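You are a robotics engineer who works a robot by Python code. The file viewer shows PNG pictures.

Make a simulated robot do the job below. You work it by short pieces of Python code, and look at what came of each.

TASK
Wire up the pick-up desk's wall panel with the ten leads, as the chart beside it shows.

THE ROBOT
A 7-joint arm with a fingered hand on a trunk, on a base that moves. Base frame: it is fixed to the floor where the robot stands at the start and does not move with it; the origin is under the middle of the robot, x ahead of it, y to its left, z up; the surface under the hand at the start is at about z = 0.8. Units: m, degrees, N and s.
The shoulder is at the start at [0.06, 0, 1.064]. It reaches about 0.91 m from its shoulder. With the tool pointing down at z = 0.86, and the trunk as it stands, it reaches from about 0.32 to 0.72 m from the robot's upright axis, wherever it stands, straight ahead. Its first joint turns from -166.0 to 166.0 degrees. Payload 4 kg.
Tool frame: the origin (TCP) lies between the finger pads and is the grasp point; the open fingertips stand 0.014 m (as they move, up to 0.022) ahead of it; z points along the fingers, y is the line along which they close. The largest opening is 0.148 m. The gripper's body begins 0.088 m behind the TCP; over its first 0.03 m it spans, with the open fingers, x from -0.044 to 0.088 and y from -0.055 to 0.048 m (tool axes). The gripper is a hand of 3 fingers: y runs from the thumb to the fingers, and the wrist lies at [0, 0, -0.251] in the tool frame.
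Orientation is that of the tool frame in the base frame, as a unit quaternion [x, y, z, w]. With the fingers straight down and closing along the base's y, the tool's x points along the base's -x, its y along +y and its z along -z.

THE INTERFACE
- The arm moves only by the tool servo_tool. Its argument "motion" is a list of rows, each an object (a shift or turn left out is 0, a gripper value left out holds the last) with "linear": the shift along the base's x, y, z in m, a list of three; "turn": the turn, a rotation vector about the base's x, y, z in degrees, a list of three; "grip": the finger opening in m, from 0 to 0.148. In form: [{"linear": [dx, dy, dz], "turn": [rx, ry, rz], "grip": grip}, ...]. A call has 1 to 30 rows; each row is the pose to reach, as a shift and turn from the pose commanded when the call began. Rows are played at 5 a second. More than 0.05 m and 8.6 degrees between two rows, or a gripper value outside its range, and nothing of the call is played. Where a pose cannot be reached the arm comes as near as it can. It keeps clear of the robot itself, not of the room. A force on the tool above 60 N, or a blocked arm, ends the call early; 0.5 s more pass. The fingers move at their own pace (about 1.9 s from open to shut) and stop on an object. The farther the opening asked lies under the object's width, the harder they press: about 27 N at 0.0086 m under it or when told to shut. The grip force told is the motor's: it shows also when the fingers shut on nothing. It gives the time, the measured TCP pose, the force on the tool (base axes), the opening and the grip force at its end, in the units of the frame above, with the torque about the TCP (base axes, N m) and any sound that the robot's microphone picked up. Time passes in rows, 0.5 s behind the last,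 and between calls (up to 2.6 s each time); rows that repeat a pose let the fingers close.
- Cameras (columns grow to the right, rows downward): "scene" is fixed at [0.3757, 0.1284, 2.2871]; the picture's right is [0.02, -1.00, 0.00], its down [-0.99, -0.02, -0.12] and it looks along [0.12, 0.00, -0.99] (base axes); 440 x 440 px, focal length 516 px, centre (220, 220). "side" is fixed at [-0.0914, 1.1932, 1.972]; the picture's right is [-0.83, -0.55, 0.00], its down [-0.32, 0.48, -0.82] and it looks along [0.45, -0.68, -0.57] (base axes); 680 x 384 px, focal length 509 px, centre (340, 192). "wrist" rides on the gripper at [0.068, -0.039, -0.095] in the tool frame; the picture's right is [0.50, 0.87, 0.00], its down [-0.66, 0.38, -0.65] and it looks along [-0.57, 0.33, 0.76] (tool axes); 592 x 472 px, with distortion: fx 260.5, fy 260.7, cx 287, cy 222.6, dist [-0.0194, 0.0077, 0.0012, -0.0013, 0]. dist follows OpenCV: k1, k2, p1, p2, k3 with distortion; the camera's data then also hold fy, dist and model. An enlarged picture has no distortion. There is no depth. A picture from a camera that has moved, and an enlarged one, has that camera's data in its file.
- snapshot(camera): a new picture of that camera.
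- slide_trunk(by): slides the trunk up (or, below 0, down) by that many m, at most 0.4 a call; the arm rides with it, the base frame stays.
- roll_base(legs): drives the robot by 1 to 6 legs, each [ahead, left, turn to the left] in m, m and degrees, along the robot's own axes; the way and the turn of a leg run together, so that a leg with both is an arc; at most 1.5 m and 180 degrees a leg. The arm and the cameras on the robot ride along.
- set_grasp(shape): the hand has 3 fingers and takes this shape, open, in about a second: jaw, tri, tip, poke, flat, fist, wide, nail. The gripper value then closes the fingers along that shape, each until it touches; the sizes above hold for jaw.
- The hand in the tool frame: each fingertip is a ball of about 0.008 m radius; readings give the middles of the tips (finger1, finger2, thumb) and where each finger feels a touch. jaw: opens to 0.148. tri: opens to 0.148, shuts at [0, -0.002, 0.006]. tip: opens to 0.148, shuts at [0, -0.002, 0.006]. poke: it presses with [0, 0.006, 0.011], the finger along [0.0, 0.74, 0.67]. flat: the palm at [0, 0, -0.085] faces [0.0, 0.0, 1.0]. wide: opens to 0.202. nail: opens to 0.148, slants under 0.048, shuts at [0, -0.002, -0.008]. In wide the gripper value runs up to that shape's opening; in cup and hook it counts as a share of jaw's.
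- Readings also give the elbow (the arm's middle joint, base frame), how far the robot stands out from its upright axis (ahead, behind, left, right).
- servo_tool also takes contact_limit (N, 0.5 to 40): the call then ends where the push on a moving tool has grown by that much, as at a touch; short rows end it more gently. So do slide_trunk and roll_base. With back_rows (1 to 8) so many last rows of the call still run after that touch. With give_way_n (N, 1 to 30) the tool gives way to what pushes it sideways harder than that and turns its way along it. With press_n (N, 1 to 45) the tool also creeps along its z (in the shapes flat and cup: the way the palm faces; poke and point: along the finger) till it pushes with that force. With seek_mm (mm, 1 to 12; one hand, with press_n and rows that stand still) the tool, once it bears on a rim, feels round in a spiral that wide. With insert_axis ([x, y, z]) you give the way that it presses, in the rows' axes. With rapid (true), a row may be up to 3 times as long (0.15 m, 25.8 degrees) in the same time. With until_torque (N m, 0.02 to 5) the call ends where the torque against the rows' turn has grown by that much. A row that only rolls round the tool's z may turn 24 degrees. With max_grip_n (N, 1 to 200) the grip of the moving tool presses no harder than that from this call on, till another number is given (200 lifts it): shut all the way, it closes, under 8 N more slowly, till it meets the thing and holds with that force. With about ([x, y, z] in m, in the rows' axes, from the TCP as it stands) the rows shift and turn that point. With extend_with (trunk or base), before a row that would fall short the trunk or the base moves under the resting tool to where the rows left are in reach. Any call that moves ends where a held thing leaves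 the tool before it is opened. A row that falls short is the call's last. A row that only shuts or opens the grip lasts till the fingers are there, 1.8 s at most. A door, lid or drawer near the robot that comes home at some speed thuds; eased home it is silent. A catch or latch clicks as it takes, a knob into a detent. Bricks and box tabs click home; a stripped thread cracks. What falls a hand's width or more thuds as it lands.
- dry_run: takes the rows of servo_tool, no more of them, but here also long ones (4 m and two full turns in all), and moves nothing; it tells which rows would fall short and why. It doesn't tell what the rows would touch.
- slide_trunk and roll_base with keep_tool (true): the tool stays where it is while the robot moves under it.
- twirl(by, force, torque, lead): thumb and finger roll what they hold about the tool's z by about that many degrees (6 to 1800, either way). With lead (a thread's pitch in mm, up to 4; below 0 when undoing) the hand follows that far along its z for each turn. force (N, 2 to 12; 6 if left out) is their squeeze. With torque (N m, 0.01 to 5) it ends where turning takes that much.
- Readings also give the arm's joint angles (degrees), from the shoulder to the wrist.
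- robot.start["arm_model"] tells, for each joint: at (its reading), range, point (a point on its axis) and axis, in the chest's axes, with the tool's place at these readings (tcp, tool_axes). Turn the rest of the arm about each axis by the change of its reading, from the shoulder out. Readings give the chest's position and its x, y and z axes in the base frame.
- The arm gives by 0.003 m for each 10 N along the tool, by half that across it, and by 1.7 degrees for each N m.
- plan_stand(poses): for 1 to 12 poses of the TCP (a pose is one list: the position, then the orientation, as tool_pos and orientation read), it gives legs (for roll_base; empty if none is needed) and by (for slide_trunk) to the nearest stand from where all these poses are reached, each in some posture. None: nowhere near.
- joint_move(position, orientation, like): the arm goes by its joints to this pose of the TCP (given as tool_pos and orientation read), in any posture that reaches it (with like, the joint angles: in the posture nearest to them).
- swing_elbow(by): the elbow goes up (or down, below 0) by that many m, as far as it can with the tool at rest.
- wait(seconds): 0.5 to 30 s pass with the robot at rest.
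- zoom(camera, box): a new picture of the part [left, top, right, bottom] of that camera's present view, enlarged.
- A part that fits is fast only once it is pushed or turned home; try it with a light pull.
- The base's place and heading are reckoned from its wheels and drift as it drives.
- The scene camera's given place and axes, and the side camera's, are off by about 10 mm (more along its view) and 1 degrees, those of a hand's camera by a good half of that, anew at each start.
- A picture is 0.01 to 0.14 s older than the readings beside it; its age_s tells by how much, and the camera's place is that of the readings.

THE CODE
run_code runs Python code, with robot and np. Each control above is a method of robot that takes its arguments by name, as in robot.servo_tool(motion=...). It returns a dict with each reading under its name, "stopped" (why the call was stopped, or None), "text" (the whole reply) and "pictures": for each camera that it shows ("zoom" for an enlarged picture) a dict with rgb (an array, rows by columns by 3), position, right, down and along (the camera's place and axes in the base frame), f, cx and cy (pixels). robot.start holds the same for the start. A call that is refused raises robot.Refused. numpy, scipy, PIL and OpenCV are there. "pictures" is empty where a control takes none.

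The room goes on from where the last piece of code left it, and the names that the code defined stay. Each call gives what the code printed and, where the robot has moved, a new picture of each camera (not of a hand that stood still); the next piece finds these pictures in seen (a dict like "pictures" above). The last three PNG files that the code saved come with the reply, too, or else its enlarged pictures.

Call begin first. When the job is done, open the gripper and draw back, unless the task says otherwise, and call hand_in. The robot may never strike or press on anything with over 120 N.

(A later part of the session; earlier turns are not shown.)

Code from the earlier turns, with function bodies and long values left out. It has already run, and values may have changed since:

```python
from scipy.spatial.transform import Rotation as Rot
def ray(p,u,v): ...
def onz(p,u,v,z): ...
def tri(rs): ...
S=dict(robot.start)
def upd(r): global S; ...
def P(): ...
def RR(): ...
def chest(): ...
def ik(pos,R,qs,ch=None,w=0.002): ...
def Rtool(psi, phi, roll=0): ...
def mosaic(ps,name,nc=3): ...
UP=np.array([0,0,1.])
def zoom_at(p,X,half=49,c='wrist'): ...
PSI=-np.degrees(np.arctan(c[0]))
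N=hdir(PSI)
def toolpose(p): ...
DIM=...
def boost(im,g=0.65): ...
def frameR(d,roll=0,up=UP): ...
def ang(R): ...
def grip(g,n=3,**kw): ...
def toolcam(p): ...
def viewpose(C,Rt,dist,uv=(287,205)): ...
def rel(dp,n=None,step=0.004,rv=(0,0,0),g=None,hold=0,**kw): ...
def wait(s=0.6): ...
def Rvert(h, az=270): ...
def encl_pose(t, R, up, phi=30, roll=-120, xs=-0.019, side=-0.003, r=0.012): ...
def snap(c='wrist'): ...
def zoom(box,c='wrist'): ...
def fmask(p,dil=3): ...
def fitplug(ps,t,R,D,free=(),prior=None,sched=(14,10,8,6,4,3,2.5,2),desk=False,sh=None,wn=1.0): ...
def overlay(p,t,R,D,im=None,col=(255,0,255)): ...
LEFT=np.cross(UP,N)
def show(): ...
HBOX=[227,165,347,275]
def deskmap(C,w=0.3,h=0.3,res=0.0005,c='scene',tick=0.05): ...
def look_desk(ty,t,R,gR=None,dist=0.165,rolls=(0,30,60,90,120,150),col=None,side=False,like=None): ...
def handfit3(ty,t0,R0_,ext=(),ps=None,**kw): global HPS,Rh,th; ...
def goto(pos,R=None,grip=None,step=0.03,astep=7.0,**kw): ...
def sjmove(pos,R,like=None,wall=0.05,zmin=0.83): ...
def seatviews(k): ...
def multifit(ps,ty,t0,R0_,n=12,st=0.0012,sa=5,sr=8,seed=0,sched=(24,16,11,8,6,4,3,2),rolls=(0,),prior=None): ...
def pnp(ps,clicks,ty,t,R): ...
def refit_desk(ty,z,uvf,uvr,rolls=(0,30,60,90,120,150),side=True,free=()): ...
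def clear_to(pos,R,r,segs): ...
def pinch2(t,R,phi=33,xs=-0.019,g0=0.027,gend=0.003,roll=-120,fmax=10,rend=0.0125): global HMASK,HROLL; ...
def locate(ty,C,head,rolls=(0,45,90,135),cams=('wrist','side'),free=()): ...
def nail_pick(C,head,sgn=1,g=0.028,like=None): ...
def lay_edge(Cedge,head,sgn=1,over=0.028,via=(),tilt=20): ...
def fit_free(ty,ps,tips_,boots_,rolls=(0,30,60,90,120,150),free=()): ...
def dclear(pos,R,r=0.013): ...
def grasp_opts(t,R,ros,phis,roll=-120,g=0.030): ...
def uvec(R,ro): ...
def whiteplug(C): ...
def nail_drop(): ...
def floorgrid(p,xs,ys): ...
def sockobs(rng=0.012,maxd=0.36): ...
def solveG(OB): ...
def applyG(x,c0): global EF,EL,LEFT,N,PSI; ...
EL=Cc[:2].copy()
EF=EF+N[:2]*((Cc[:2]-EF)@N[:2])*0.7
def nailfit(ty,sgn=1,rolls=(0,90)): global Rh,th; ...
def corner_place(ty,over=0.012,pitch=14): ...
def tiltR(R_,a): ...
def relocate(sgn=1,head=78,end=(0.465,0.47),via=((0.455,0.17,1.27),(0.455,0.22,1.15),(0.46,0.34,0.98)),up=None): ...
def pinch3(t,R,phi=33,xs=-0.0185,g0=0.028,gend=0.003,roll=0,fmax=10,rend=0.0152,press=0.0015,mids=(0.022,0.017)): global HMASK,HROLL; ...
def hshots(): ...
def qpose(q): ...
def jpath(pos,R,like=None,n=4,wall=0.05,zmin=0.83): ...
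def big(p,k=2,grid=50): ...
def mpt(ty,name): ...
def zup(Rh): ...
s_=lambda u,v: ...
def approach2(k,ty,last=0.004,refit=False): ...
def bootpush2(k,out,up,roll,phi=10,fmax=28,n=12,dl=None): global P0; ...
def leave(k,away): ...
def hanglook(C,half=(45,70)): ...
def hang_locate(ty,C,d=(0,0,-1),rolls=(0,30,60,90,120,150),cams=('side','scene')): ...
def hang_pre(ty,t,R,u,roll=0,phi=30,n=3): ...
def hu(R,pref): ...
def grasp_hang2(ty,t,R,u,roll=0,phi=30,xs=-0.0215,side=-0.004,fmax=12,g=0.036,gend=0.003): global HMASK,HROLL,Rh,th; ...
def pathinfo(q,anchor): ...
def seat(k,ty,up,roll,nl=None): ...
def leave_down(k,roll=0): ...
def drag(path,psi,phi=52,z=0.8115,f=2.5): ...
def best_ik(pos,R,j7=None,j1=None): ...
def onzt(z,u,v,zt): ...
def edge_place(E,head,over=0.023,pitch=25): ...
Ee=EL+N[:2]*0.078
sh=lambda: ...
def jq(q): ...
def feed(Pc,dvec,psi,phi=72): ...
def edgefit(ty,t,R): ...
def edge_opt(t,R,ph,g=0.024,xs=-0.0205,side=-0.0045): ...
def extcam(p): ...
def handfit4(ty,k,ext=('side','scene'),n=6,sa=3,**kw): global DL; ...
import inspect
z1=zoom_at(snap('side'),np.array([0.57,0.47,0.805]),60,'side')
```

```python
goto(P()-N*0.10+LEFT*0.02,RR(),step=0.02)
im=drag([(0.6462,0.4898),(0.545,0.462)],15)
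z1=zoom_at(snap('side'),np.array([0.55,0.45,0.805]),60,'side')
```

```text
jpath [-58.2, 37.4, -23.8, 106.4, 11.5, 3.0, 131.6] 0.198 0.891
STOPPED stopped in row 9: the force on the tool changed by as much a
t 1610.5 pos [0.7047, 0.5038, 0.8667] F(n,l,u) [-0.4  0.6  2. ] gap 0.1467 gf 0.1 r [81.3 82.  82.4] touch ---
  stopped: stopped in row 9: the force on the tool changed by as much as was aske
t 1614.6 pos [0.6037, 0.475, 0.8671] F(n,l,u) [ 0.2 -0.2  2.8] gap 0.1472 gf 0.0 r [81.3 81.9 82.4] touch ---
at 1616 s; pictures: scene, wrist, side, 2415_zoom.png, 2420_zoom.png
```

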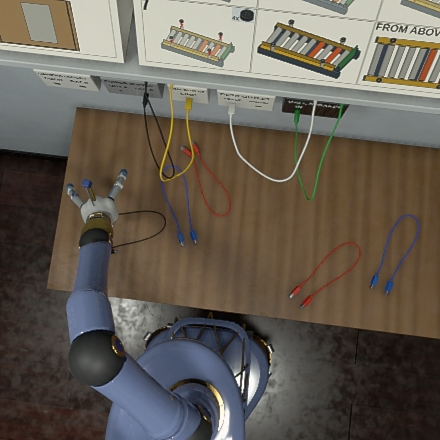

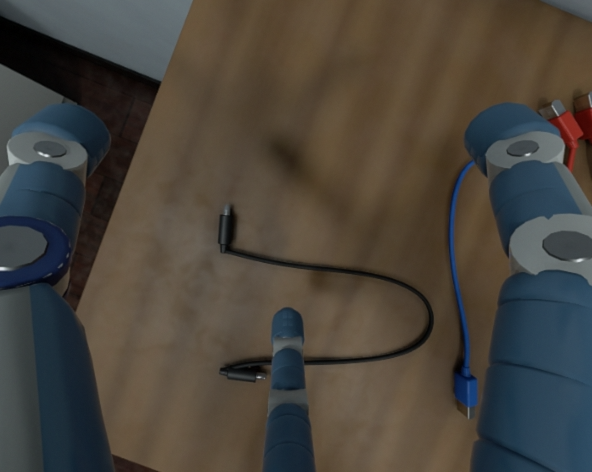

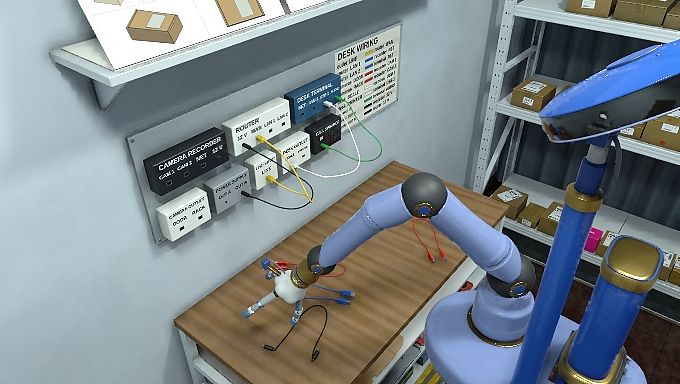

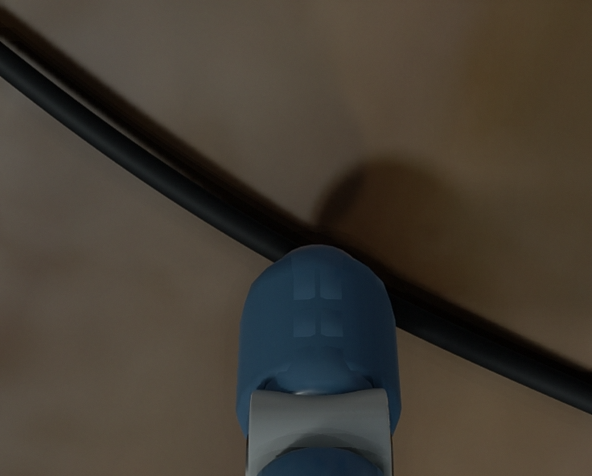

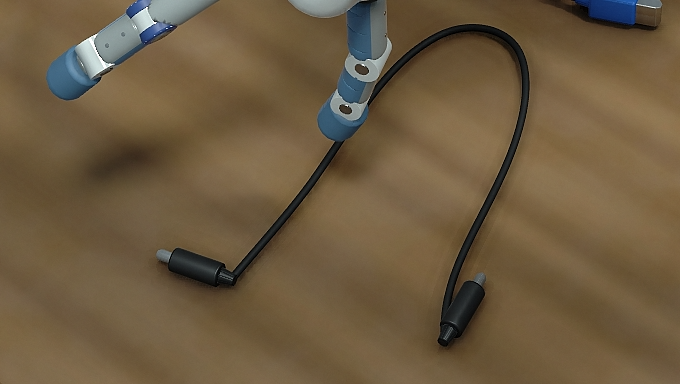

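```python
a_=onz(z1,170,258,0.806); b_=onz(z1,222,275,0.806); C=(a_+b_)/2; head=np.degrees(np.arctan2(*(a_-b_)[[1,0]])); print(C,head)
t,R,ims,ps=locate('dc',C,head); mosaic(ims,'m.png',2)
C=t-R[:,0]*0.013; head=ang(R)[0]
for sgn in (1,-1):
    Rv=Rvert(head+90*sgn,270); q,e,a=best_ik(np.r_[C[:2],0.80],Rv); print(sgn,q.round(0),round(e,4))
    Rs=Rvert(PSI+90+90*sgn,270); print('   ',ik(np.array([0.44,0.66,0.81]),Rs,q+[0,0,0,0,0,0,-70*1])[0].round(0), best_ik(np.array([0.44,0.66,0.81]),Rs)[0].round(0))
print(Ee,EL,EF)
```

```text
[0.5838 0.525  0.806 ] 10.764951293965781
located [0.5965 0.5274 0.8059] [ 9.5 -0.   1.6] [(0.53, 1), (0.52, 35), (0.31, 9)] {}
1 [-36.  67.  -1.  58.   2.  55. 109.] 0.0
    [-54.  61.  -1.  70.   1.  49.  54.] [-50.  61.   7.  70.  -8.  50.  60.]
-1 [-37.  67.  -4.  58.   5.  55. -73.] 0.0
    [ -56.   61.   -4.   70.    5.   49. -128.] [ -51.   61.    4.   70.   -5.   49. -122.]
[0.4322 0.6482] [0.3548 0.6579] [0.2766 0.0443]
at 1616 s; pictures: m.png
```

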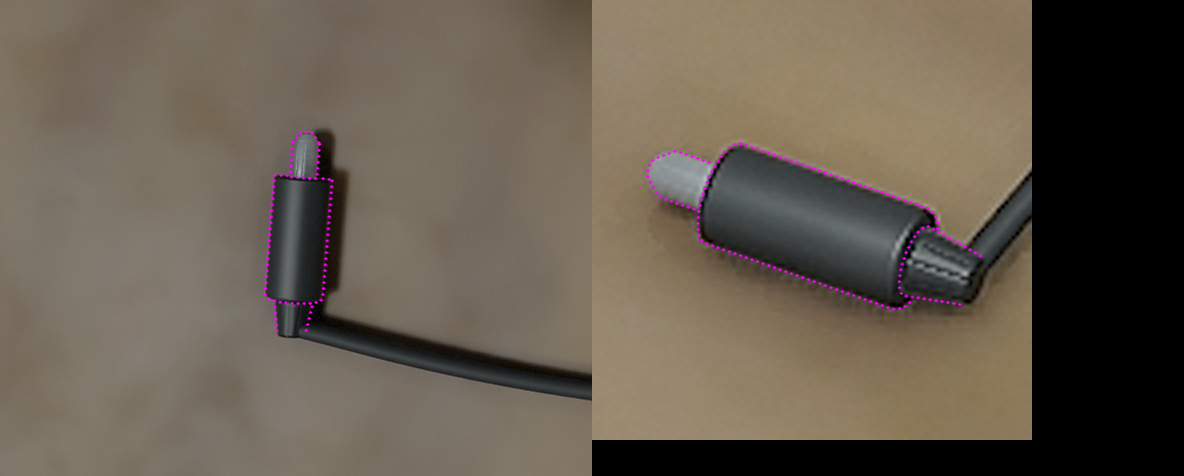

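```python
grip(0.06,2); sgn=-1
ims=nail_pick(C,head,sgn,g=0.024); mosaic(ims,'m.png',2); print(S['joint angles'])
tp,Rt=toolpose(snap()); Rv=Rvert(head+90*sgn,270); p0=np.r_[C[:2],0.8]+Rv.apply([0,0.003,0]); th=Rv.inv().apply(t-p0); Rh=Rv.as_matrix().T@R; print(th,Rh[:,0])
```

```text
jmove [-36.5, 57.9, -3.0, 58.4, 2.7, 63.8, -71.6] (0.173, 0.872) 
STOPPED stopped in row 7: the force on the tool changed by as much a
t 1628.6 pos [0.5829, 0.5274, 0.8002] F(n,l,u) [-0.1 -0.2  0.9] gap 0.0233 gf 0.0 r [19.7 19.9 20.2] touch --X
  stopped: stopped in row 7: the force on the tool changed by as much as was aske
t 1630.3 pos [0.583, 0.5268, 0.7993] F(n,l,u) [-0.3 -0.1  1.9] gap 0.0163 gf 5.5 r [15.2 14.3 15.9] touch XXX
t 1632.0 pos [0.5831, 0.528, 0.8223] F(n,l,u) [0.1 0.3 0.1] gap 0.0161 gf 3.2 r [15.7 15.  16.1] touch XXX
[-35.9, 65.1, -1.8, 58.1, 2.0, 57.1, -71.0]
[-0.013  -0.003  -0.0059] [-1.     -0.0008  0.0007]
at 1632 s; pictures: scene, wrist, side, m.png
```

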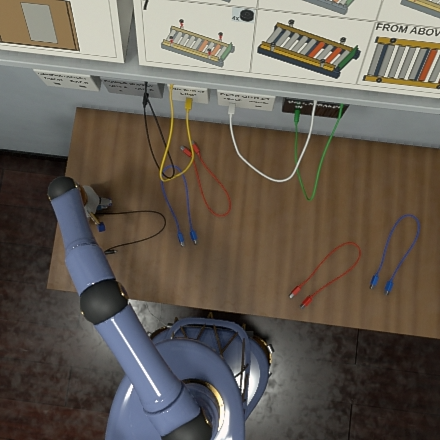

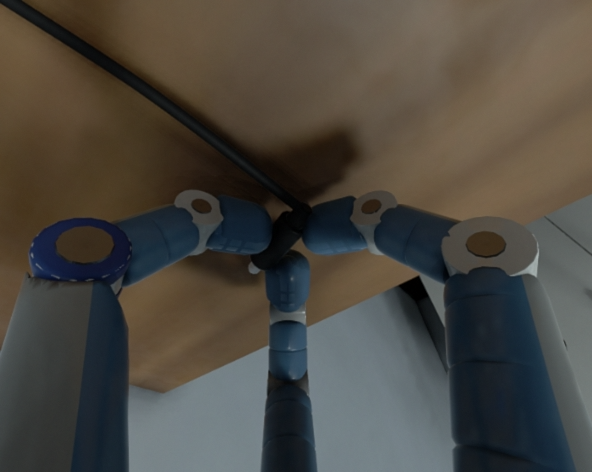

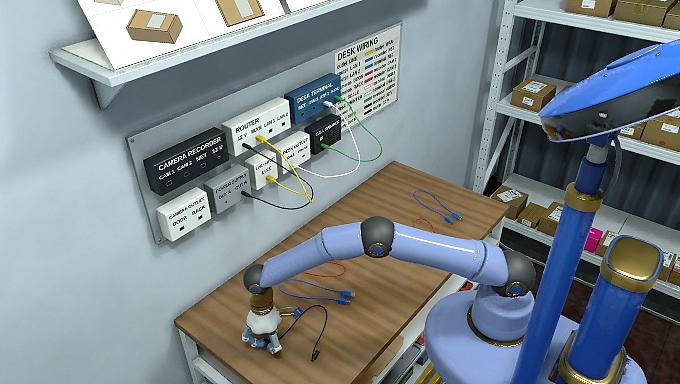

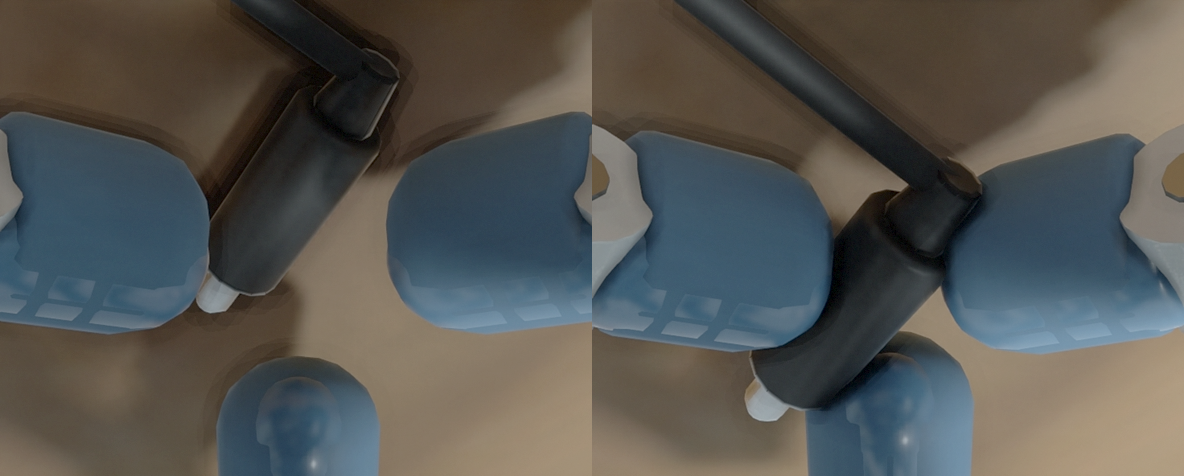

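```python
R0_=RR(); Rs=Rvert(PSI+90+90*sgn,270)
goto(np.array([0.52,0.48,0.98]),Rvert(35+90*sgn,270),step=0.012,astep=4)
goto(np.array([0.45,0.40,1.15]),tiltR(Rvert(60+90*sgn,270),8),step=0.012,astep=4)
goto(np.array([0.41,0.30,1.27]),tiltR(Rs,15),step=0.012,astep=4); show()
goto(np.array([0.39,0.20,1.29]),tiltR(Rs,15),step=0.008,astep=4); wait(3); show(); print(S['joint angles'])
```

```text
t 1642.5 pos [0.4089, 0.2996, 1.2693] F(n,l,u) [-0.1  1.1  1.1] gap 0.0161 gf 4.0 r [15. 15. 16.] touch XXX
  near joint limit [ -19.3  -12.9  -13.6   93.8   -5.    84.1 -173.3]
t 1648.5 pos [0.391, 0.2005, 1.2891] F(n,l,u) [ 0.  -0.1 -0.3] gap 0.0161 gf 3.2 r [15. 15. 16.] touch XXX
[-19.3, -12.9, -13.5, 93.9, -5.0, 84.1, -173.2]
at 1648 s; pictures: scene, wrist, side
```

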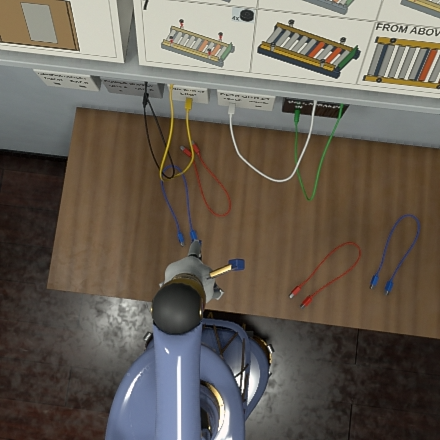

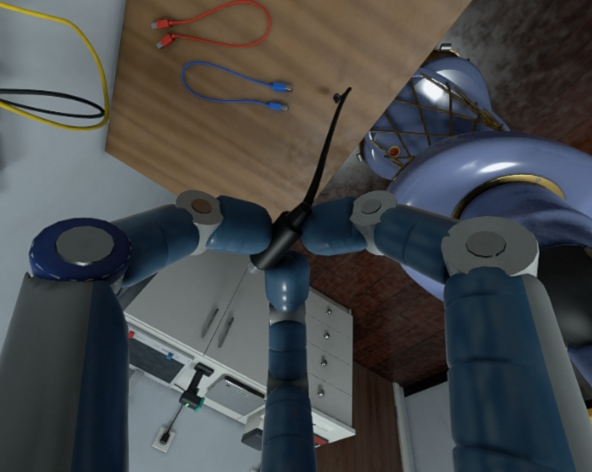

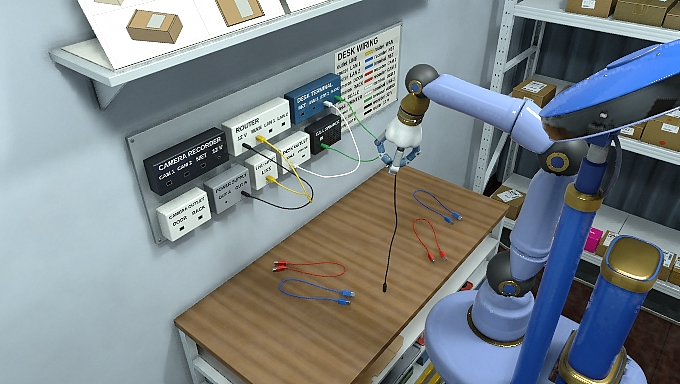

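```python
Cb=np.array([0.39,0.185,0.86]); za=zoom_at(snap('side'),Cb,57,'side'); wait(15); zb=zoom_at(snap('side'),Cb,57,'side'); zc=zoom([292,55,392,135]); mosaic([za,zb,zc],'m.png',3)
```

```text
at 1664 s; pictures: scene, wrist, side
```

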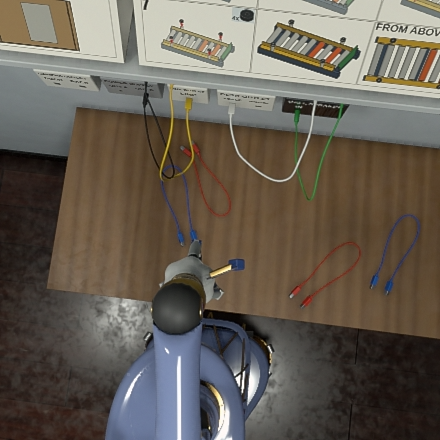

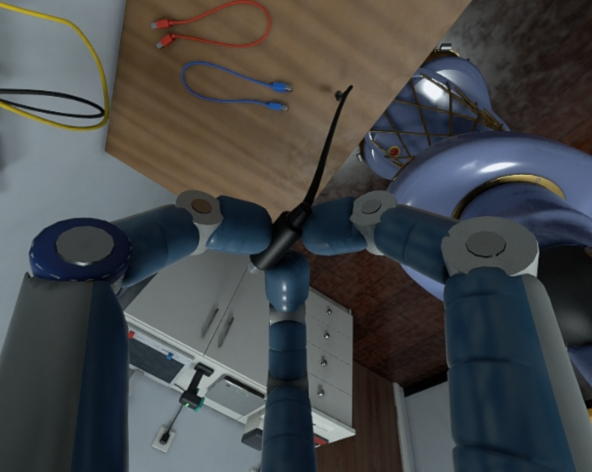

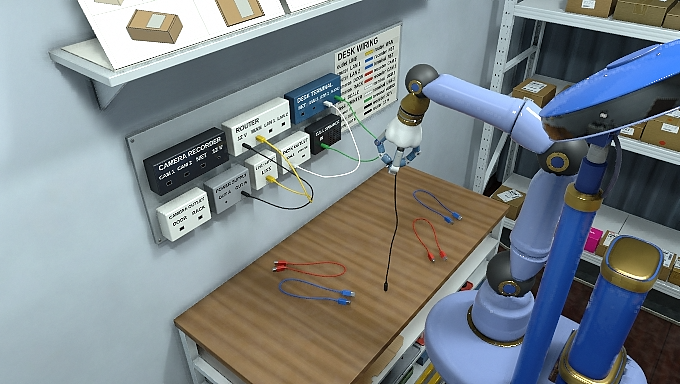

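View /tmp/m.png

```text
The path /tmp/m.png does not exist. Please provide a valid path.
```

```python
import os; print(os.getcwd())
mosaic([za['rgb'][:,190:490],zb['rgb'][:,190:490],zc['rgb']],'m2.png',3)
```

```text
/workdir/runs/start0
at 1664 s; pictures: m2.png
```

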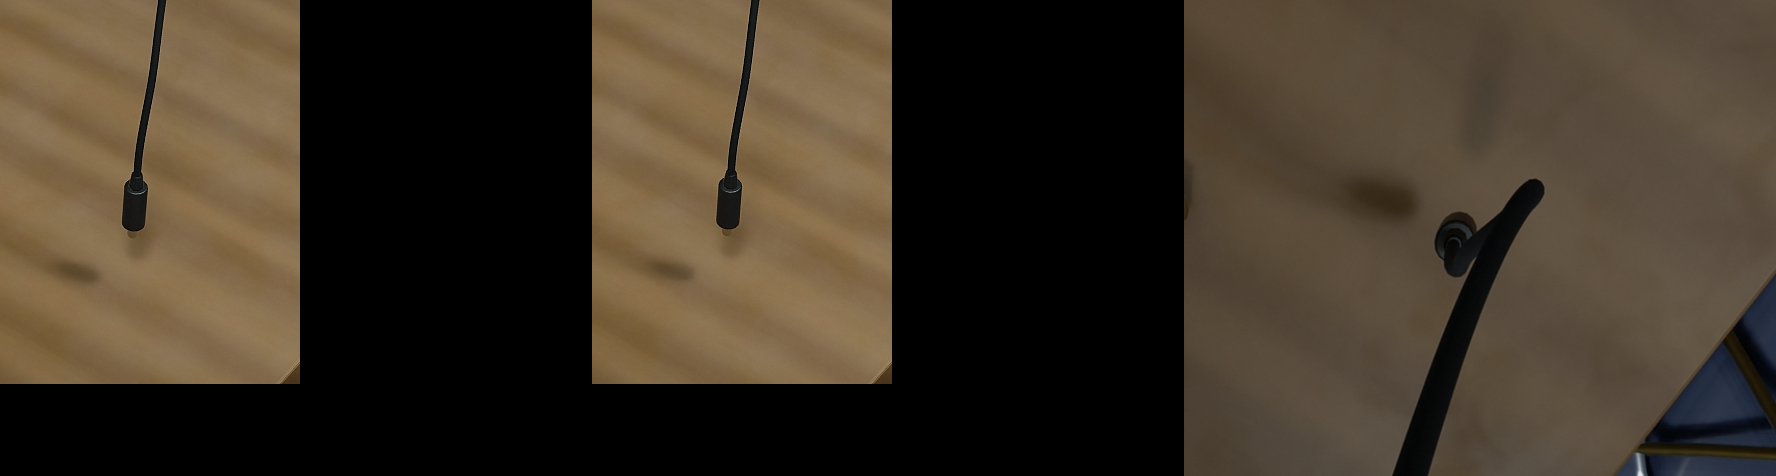

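```python
goto(np.array([0.392,0.26,1.255]),tiltR(Rs,15),step=0.006,astep=4)
goto(np.array([0.40,0.38,1.15]),tiltR(Rs,8),step=0.010,astep=4)
goto(np.array([0.415,0.52,0.99]),Rs,step=0.012,astep=4)
goto(np.array([0.426,0.60,0.87]),Rs,step=0.012,astep=4)
goto(np.array([0.43,0.635,0.835]),Rs,step=0.008,astep=4); wait(1); show(); print(S['joint angles'])
HMASK=None; ims=handfit3('dc',th,Rh,ext=('side',),n=6); print(th,Rh[:,0]); mosaic(ims,'m.png',2)
```

```text
t 1681.2 pos [0.4278, 0.6358, 0.8343] F(n,l,u) [-0.2  0.  -0.3] gap 0.0163 gf 3.6 r [14.6 15.  16. ] touch XXX
[-49.2, 54.3, 5.8, 79.0, -6.2, 47.1, -122.0]
    front(fwd,left,up) [-18.64  10.86  -3.86] yaw,tilt,roll [-59.3 -55.   66.1] 0.32 [array([0., 0.])]
    front(fwd,left,up) [ -4.88  -2.9  -15.66] yaw,tilt,roll [-92.4 -64.3  99.7] 0.22 [array([-0., -0.])]
    front(fwd,left,up) [ -4.9   -2.89 -15.65] yaw,tilt,roll [-92.4 -64.3  65.9] 0.22 [array([-0., -0.])]
[ 0.0021 -0.0113 -0.0186] [-0.9558  0.0181  0.2933]
at 1681 s; pictures: scene, wrist, side, m.png
```

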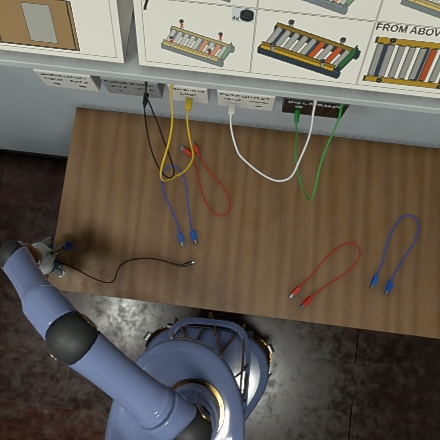

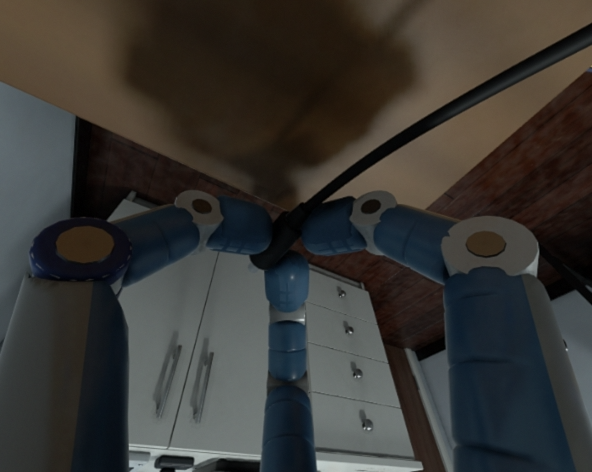

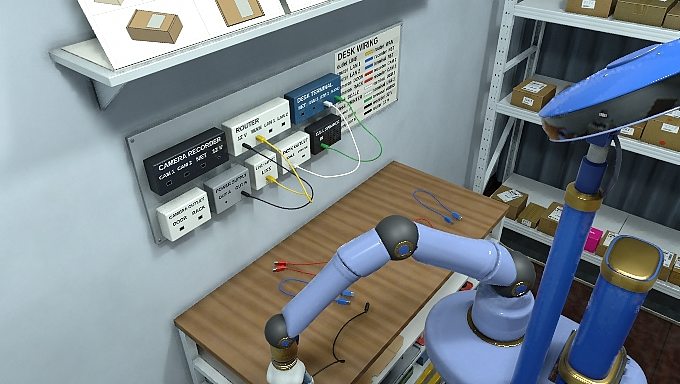

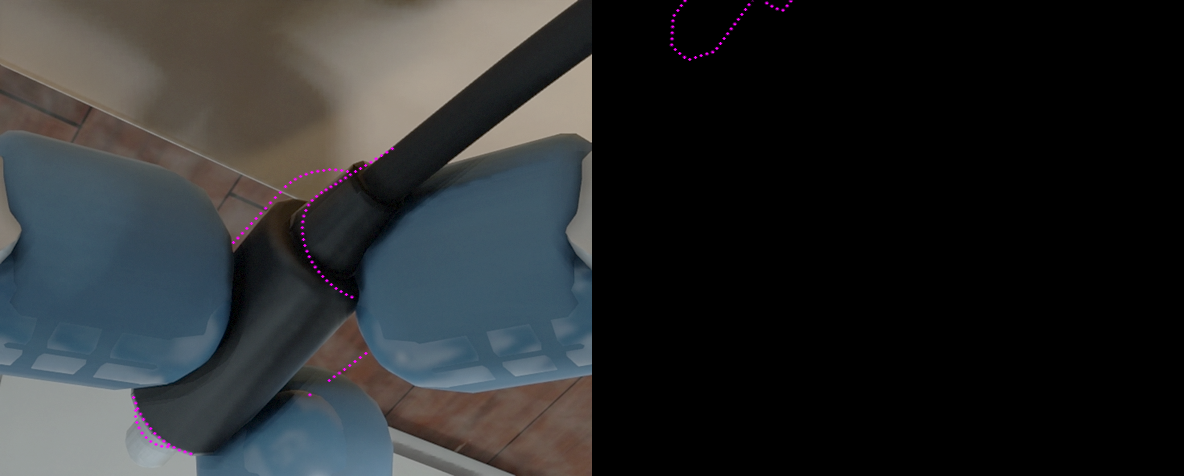

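```python
th=np.array([-0.013,-0.003,-0.0075]); Rh=np.array([[-1,0,0],[0,1,0],[0,0,-1.]])
z=toolcam(zoom(HBOX)); z['mask']=fmask(z)
t_,R_,D,sco=fitplug([z],th,Rh,DIM['dc'],sched=(10,8,6,4,3,2)); print(t_,R_[:,0],sco)
im=[overlay(z,th,Rh,DIM['dc']),overlay(z,t_,R_,DIM['dc'])]; mosaic(im,'m.png',2)
```

```text
[-0.0109 -0.0038 -0.0085] [-0.9973  0.0127  0.0725] 0.27573815961022025
at 1684 s; pictures: m.png
```

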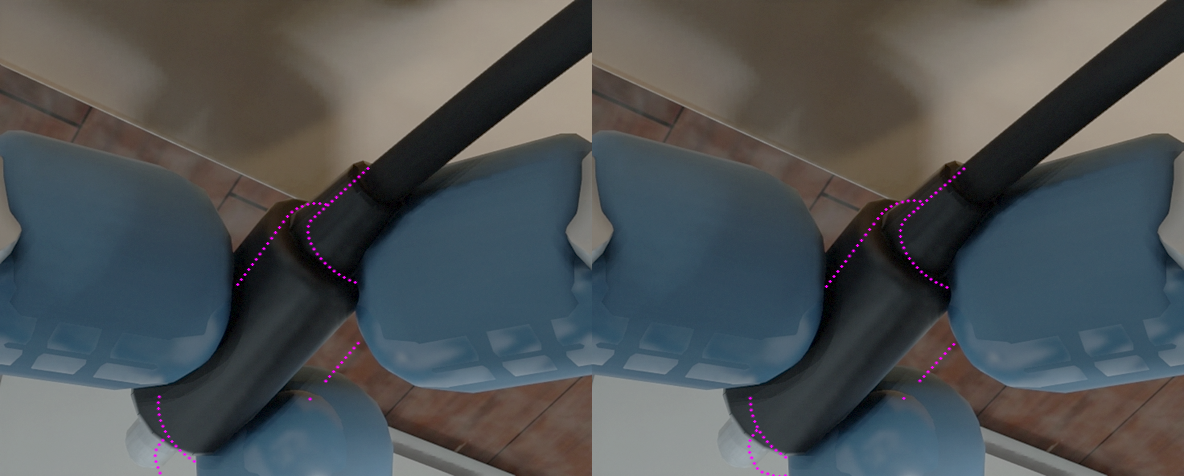

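```python
th=np.array([-0.013,-0.005,-0.0075])
im=edge_place(Ee,PSI+90,over=0.021,pitch=12); print(S['joint angles'])
z=zoom_at(snap('scene'),np.array([0.41,0.52,0.8]),70,'scene'); mosaic([im,boost(z['rgb'])],'m.png',2)
```

```text
ik (array([ -57.2314,   75.3483,    2.543 ,   44.1744,   -8.7149,   71.2405, -116.9691]), np.float64(1.4502780398997483e-05), np.float64(0.005988633166367867))
t 1691.7 pos [0.4296, 0.6793, 0.7877] F(n,l,u) [0.2 0.  0.3] gap 0.0162 gf 4.0 r [15.6 15.  16. ] touch XXX
off [-1.6 -1.2 -1.3]
[-57.0, 75.3, 3.1, 44.5, -9.3, 71.2, -116.8]
at 1692 s; pictures: scene, wrist, side, m.png
```

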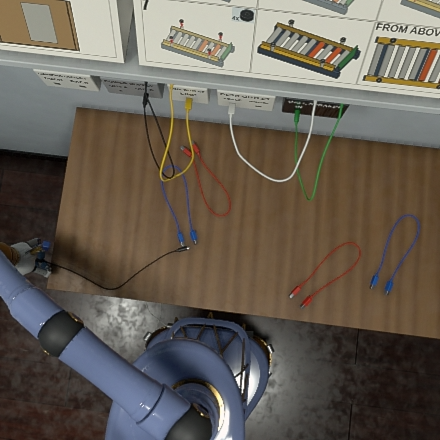

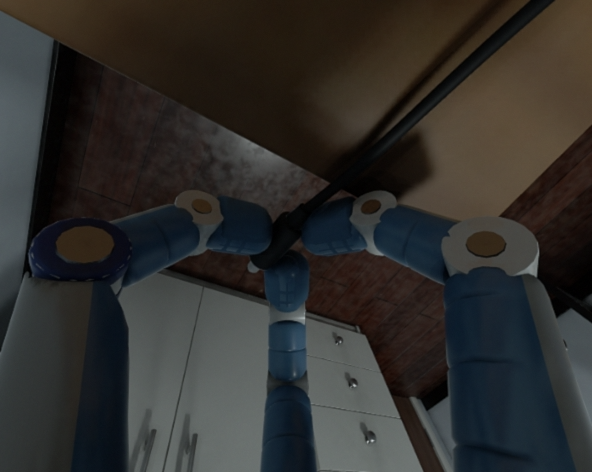

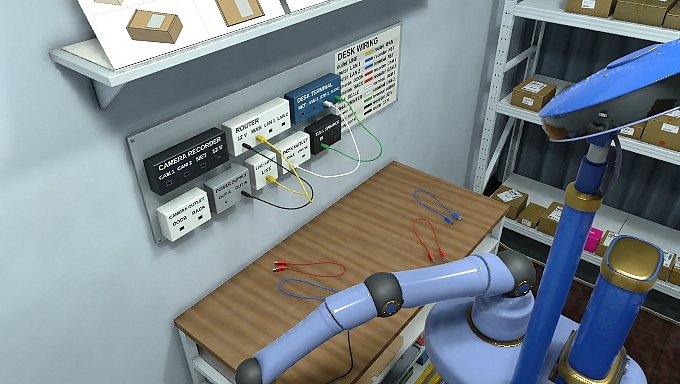

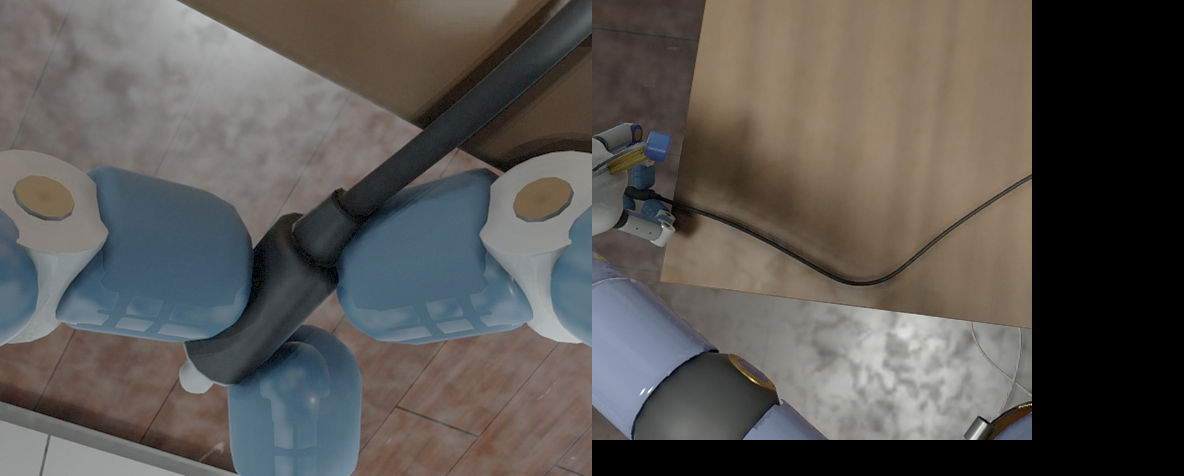

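```python
for g in (0.0195,0.023,0.028,0.036): grip(g,3,max_grip_n=200)
wait(1); im0=boost(zoom([187,140,387,300])['rgb'],0.5)
rel(UP*0.02-LEFT*0.002,step=0.003); goto(P()+UP*0.07-LEFT*0.03,Rs,step=0.01,astep=3); wait(2); show()
z=zoom_at(snap('scene'),np.array([0.41,0.6,0.8]),50,'scene'); mosaic([im0,boost(z['rgb'])],'m.png',2)
```

```text
t 1702.7 pos [0.426, 0.6488, 0.877] F(n,l,u) [-0.2  0.2 -0. ] gap 0.0362 gf 0.1 r [26.5 25.  25.7] touch ---
at 1703 s; pictures: scene, wrist, side, m.png
```

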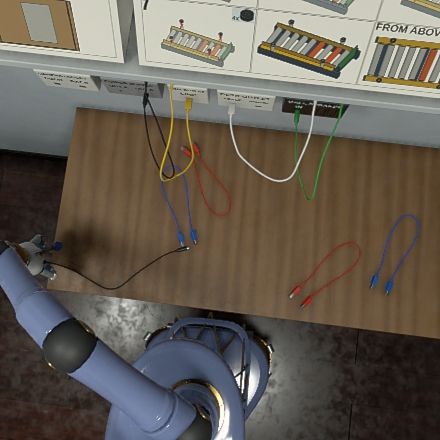

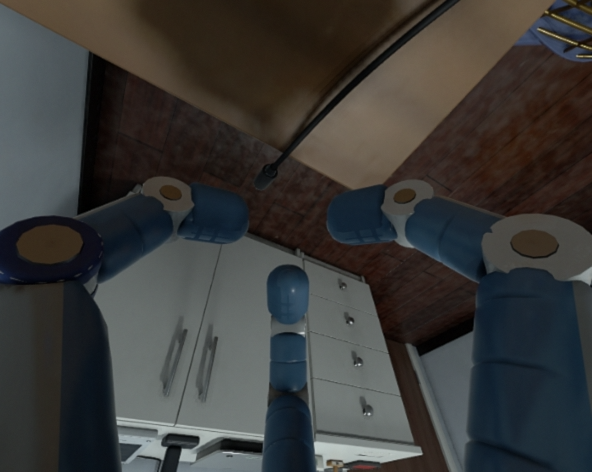

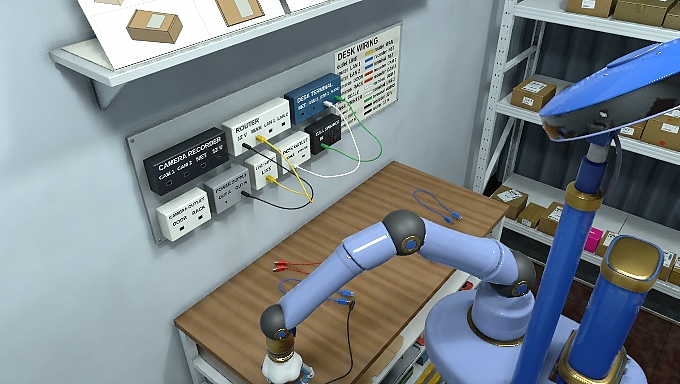

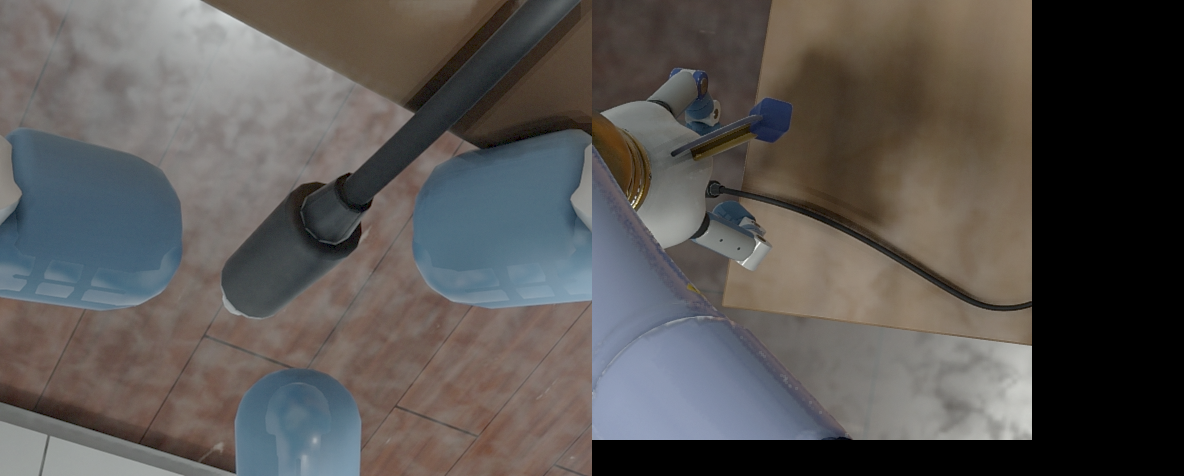

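```python
rel(UP*0.03,step=0.01); upd(robot.set_grasp(shape='jaw')); grip(0.06,2)
C0=np.r_[Ee+LEFT[:2]*0.028,0.785]
gR=Rtool(PSI+90,72,-120); vp=viewpose(C0,gR,0.17); q,e,a=ik(vp,gR,np.array(S['joint angles'])+[0,0,0,0,0,0,0]); print(vp,q.round(0),e,best_ik(vp,gR)[0].round(0))
print(np.degrees((gR*RR().inv()).as_rotvec()))
```

```text
[0.4135 0.6741 0.8409] [-63.  50. -16.  92.  46.  32. -13.] 6.6043833790694675e-06 [-44.  50.  11.  92.   6.  25.  17.]
[   9.4158   22.5573 -148.2809]
at 1707 s; pictures: scene, wrist, side
```

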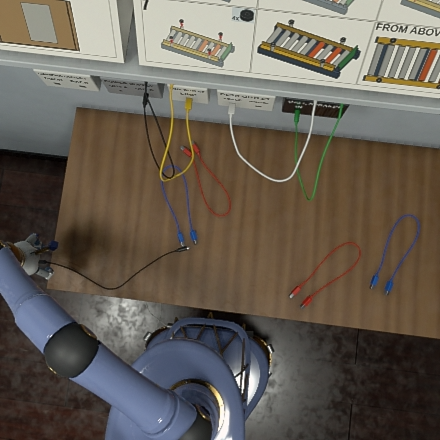

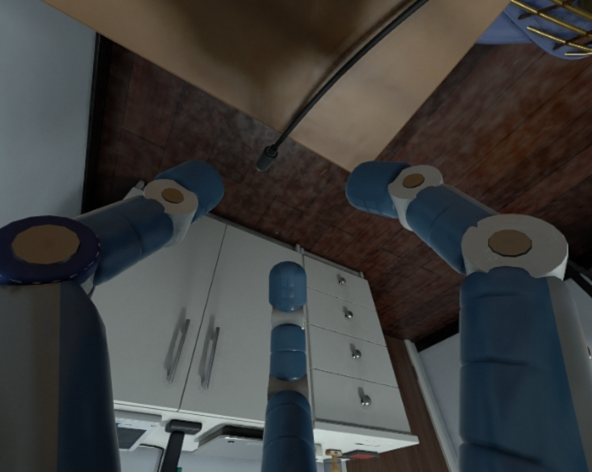

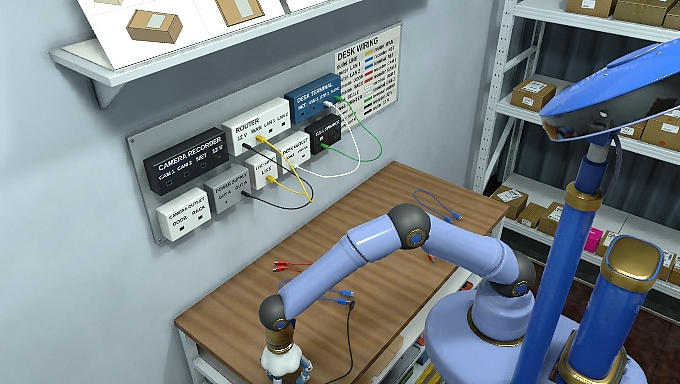

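```python
zA=zoom([237,135,297,183]); 
sjmove(vp+UP*0.05,gR,like=[-44,50,11,92,6,25,17]); goto(vp+UP*0.01,gR,step=0.01); wait(1)
zB=zoom_at(snap(),C0,62); zC=zoom_at(snap('scene'),C0,37,'scene'); mosaic([boost(zA['rgb']),boost(zB['rgb']),boost(zC['rgb'])],'m.png',3)
```

```text
jmove [-43.8, 43.5, 11.5, 92.2, 5.6, 30.8, 17.9] (0.355, 0.871)
at 1712 s; pictures: scene, wrist, side, m.png
```

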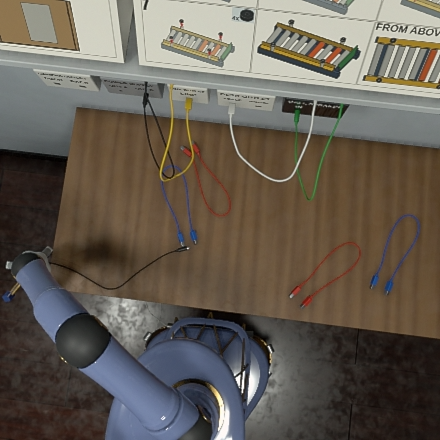

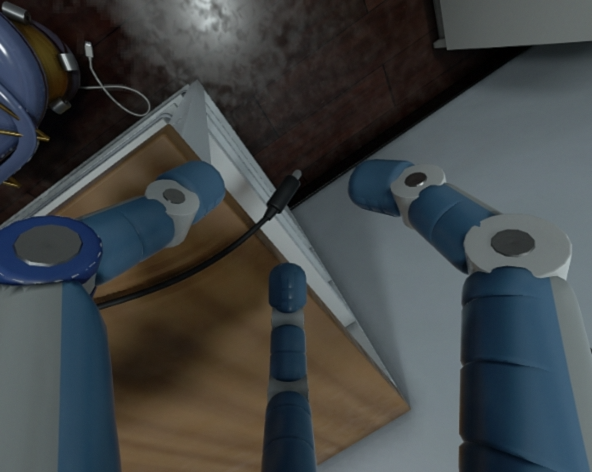

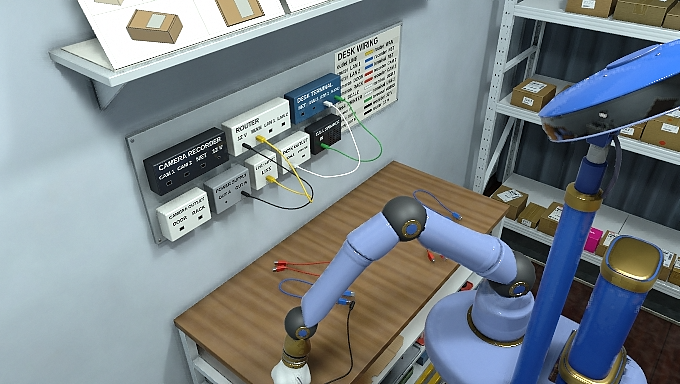

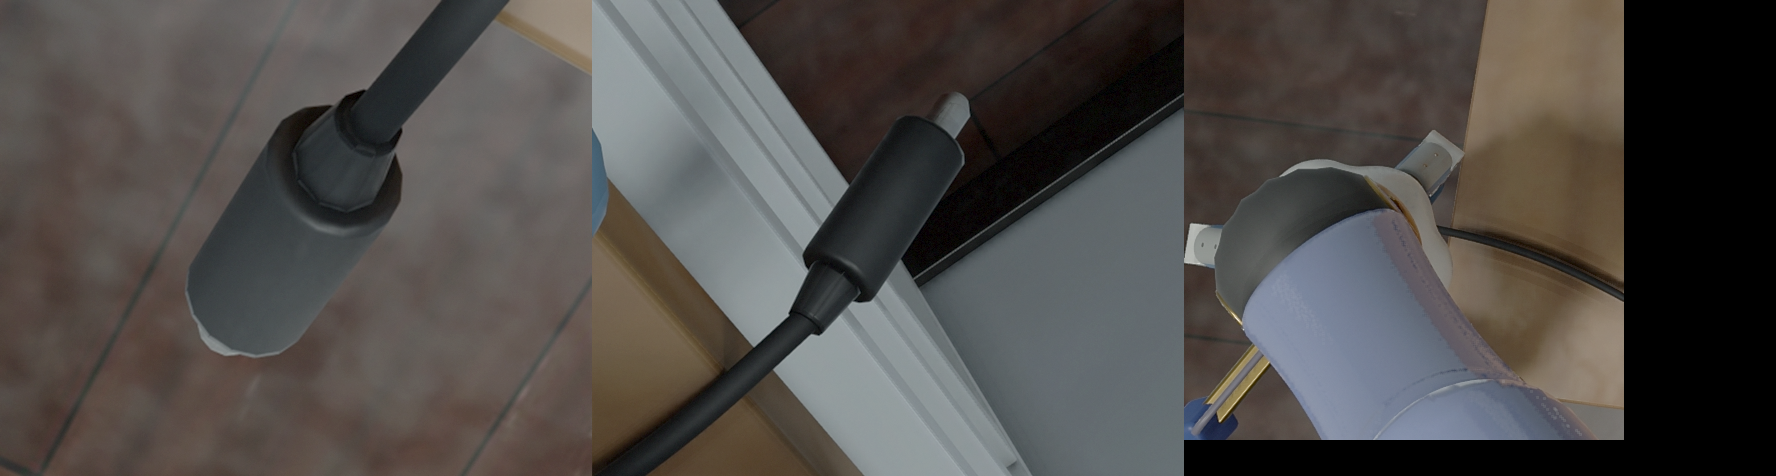

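```python
fr,e1=tri([ray(zA,245,303),ray(zB,340,142)]); re,e2=tri([ray(zA,340,172),ray(zB,247,274)]); print(fr,re,e1,e2,np.linalg.norm(fr-re))
d=(fr-re)/np.linalg.norm(fr-re); ps=[zB,zA]
for p in ps: p['mask']=fmask(p)
t,R,D,sco=fitplug(ps,fr,frameR(d),DIM['dc'],sched=(16,10,8,6,4,3,2)); rear=t-R[:,0]*0.026
print('fit',t,ang(R),round(sco,2),'rear out %.1f z %.4f'%((rear[:2]-EL)@LEFT[:2]*1000,rear[2]),ps[1]['SH'])
mosaic([overlay(p,t,R,DIM['dc']) for p in ps],'m.png',2)
for ph in (25,30,35,41,45): 
    b=edge_opt(t,R,ph); gp,gR=encl_pose(t,R,uvec(R,b[1]),ph,-120,xs=-0.0205,side=-0.0045); q,e,a=ik(gp,gR,np.array(S['joint angles'])); print(ph,b,q.round(0),round(e,4))
```

```text
[0.4325 0.6901 0.7785] [0.4308 0.6686 0.7924] [np.float64(0.00036856220872457854), np.float64(0.00036856220872439824)] [np.float64(0.0001428853929842259), np.float64(0.00014288539298407701)] 0.025660244425363615
fit [0.4326 0.6894 0.7774] [ 86.4 -33.5   9.6] 0.63 rear out 19.3 z 0.7918 [ 0.0002 -0.0007]
25 (-11.2, 3) [-23.  61.  31.  95.   2.  11.   4.] 0.0
30 (-9.4, 6) [-29.  60.  24.  90.   6.  18.   6.] 0.0
35 (-7.7, 6) [-35.  59.  18.  86.   7.  24.  10.] 0.0
41 (-5.3, 3) [-43.  59.  12.  83.   4.  30.  14.] 0.0
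45 (-3.6, 3) [-46.  60.   9.  79.   3.  35.  17.] 0.0
at 1712 s; pictures: m.png
```

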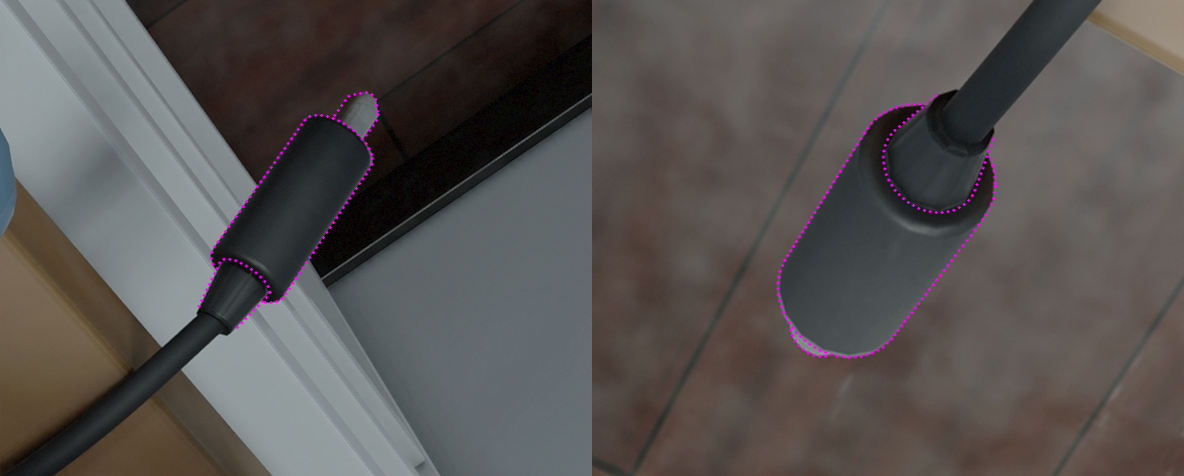

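```python
for uv in [(300,237),(346,251),(390,270)]: 
    p_=onz(zC,*uv,0.803); print(p_, (p_[:2]-EL)@LEFT[:2])
Pc=onz(zC,346,251,0.803)
# scene-vs-wrist offset check using the cord in the wrist zoom
print(onz(zB,10,462,0.803),onz(zB,100,405,0.803))
zs=snap(); 
for uv in [(150,290),(200,268),(110,302)]: print(onz(zs,*uv,0.803))
```

```text
[0.4254 0.6305 0.803 ] -0.018375619892166854
[0.4185 0.608  0.803 ] -0.04163185418806102
[0.4093 0.5863 0.803 ] -0.06426427057790639
[0.4226 0.6299 0.803 ] [0.425 0.644 0.803]
[0.4104 0.5766 0.803 ]
[0.4223 0.6087 0.803 ]
[0.3983 0.5554 0.803 ]
at 1712 s; pictures: none, as the robot has not moved
```

```python
Pc=np.array([0.4205,0.608,0.803])
goto(P()+UP*0.05,RR(),step=0.015)
feed(Pc,LEFT*0.0075,PSI+90)
goto(P()+UP*0.02,RR(),grip=0.06,step=0.01); grip(0.06,2); goto(vp+UP*0.03,gR,step=0.012,astep=6); goto(vp+UP*0.01,gR,step=0.01); wait(1.5)
zB=zoom_at(snap(),C0,62); zB['mask']=fmask(zB)
res=[fitplug([zB],t+R[:,0]*dx,R,DIM['dc'],sched=(24,16,10,8,6,4,3,2)) for dx in (0.003,0.006)]; t1,R1,D,sco=max(res,key=lambda r:r[3]); rear=t1-R1[:,0]*0.026
print('fit',t1,ang(R1),round(sco,2),'rear out %.1f z %.4f'%((rear[:2]-EL)@LEFT[:2]*1000,rear[2])); mosaic([overlay(zB,t1,R1,D)],'m.png',1)
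```

```text
STOPPED stopped in row 8: the force on the tool changed by as much a
t 1720.7 pos [0.4284, 0.6824, 0.8412] F(n,l,u) [-0.8  0.3 -0.4] gap 0.1465 gf 0.1 r [81.9 82.7 82.3] touch ---
  stopped: stopped in row 8: the force on the tool changed by as much as was aske
t 1722.6 pos [0.43, 0.6886, 0.8422] F(n,l,u) [ 0.2 -1.5  2.3] gap 0.1472 gf 0.0 r [81.9 82.4 82.3] touch ---
moved [1.6 6.2 1. ]
fit [0.4328 0.6914 0.7664] [ 98.1 -34.9  -2.4] 0.42 rear out 22.4 z 0.7813
at 1732 s; pictures: scene, wrist, side, m.png
```

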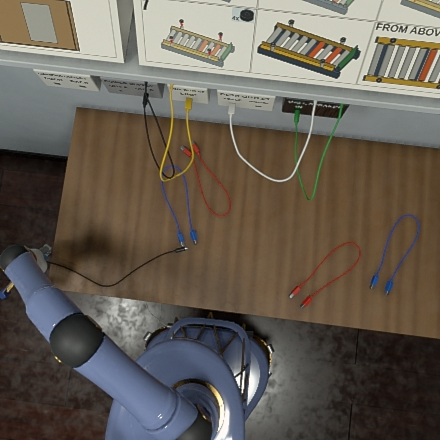

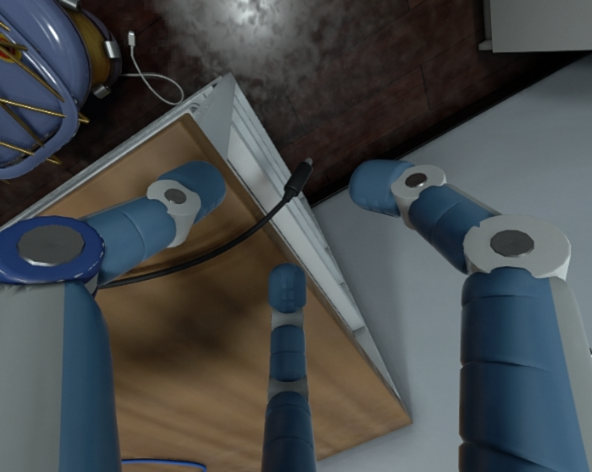

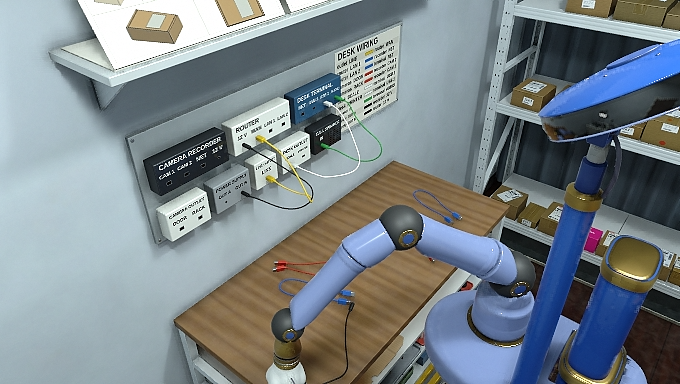

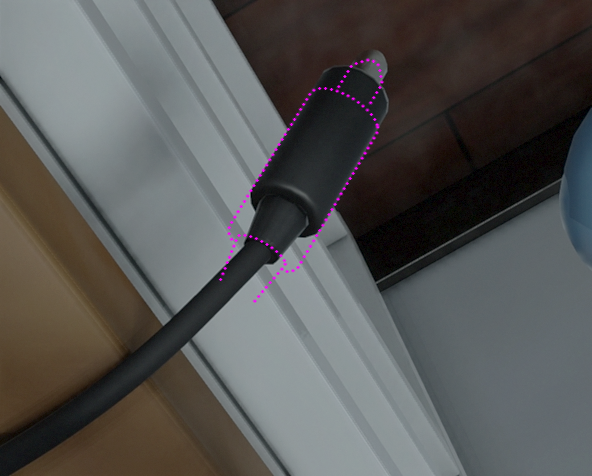

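```python
C0=np.array([0.434,0.688,0.772])
gR2=Rot.from_rotvec([0,0,np.radians(70)])*gR; vp2=viewpose(C0,gR2,0.18); print(vp2,ik(vp2,gR2,np.array(S['joint angles']))[0].round(0),dclear(vp2,gR2,0.042))
goto(vp2,gR2,step=0.01,astep=7); wait(1); zA=zoom_at(snap(),C0,55)
goto(vp+UP*0.01,gR,step=0.01); wait(1); zB=zoom_at(snap(),C0,55)
mosaic([boost(zA['rgb']),boost(zB['rgb'])],'m.png',2)
```

```text
[0.4209 0.6675 0.8376] [-40.  63.  21.  64. -10.  61. -43.] 20.4
at 1739 s; pictures: scene, wrist, side, m.png
```

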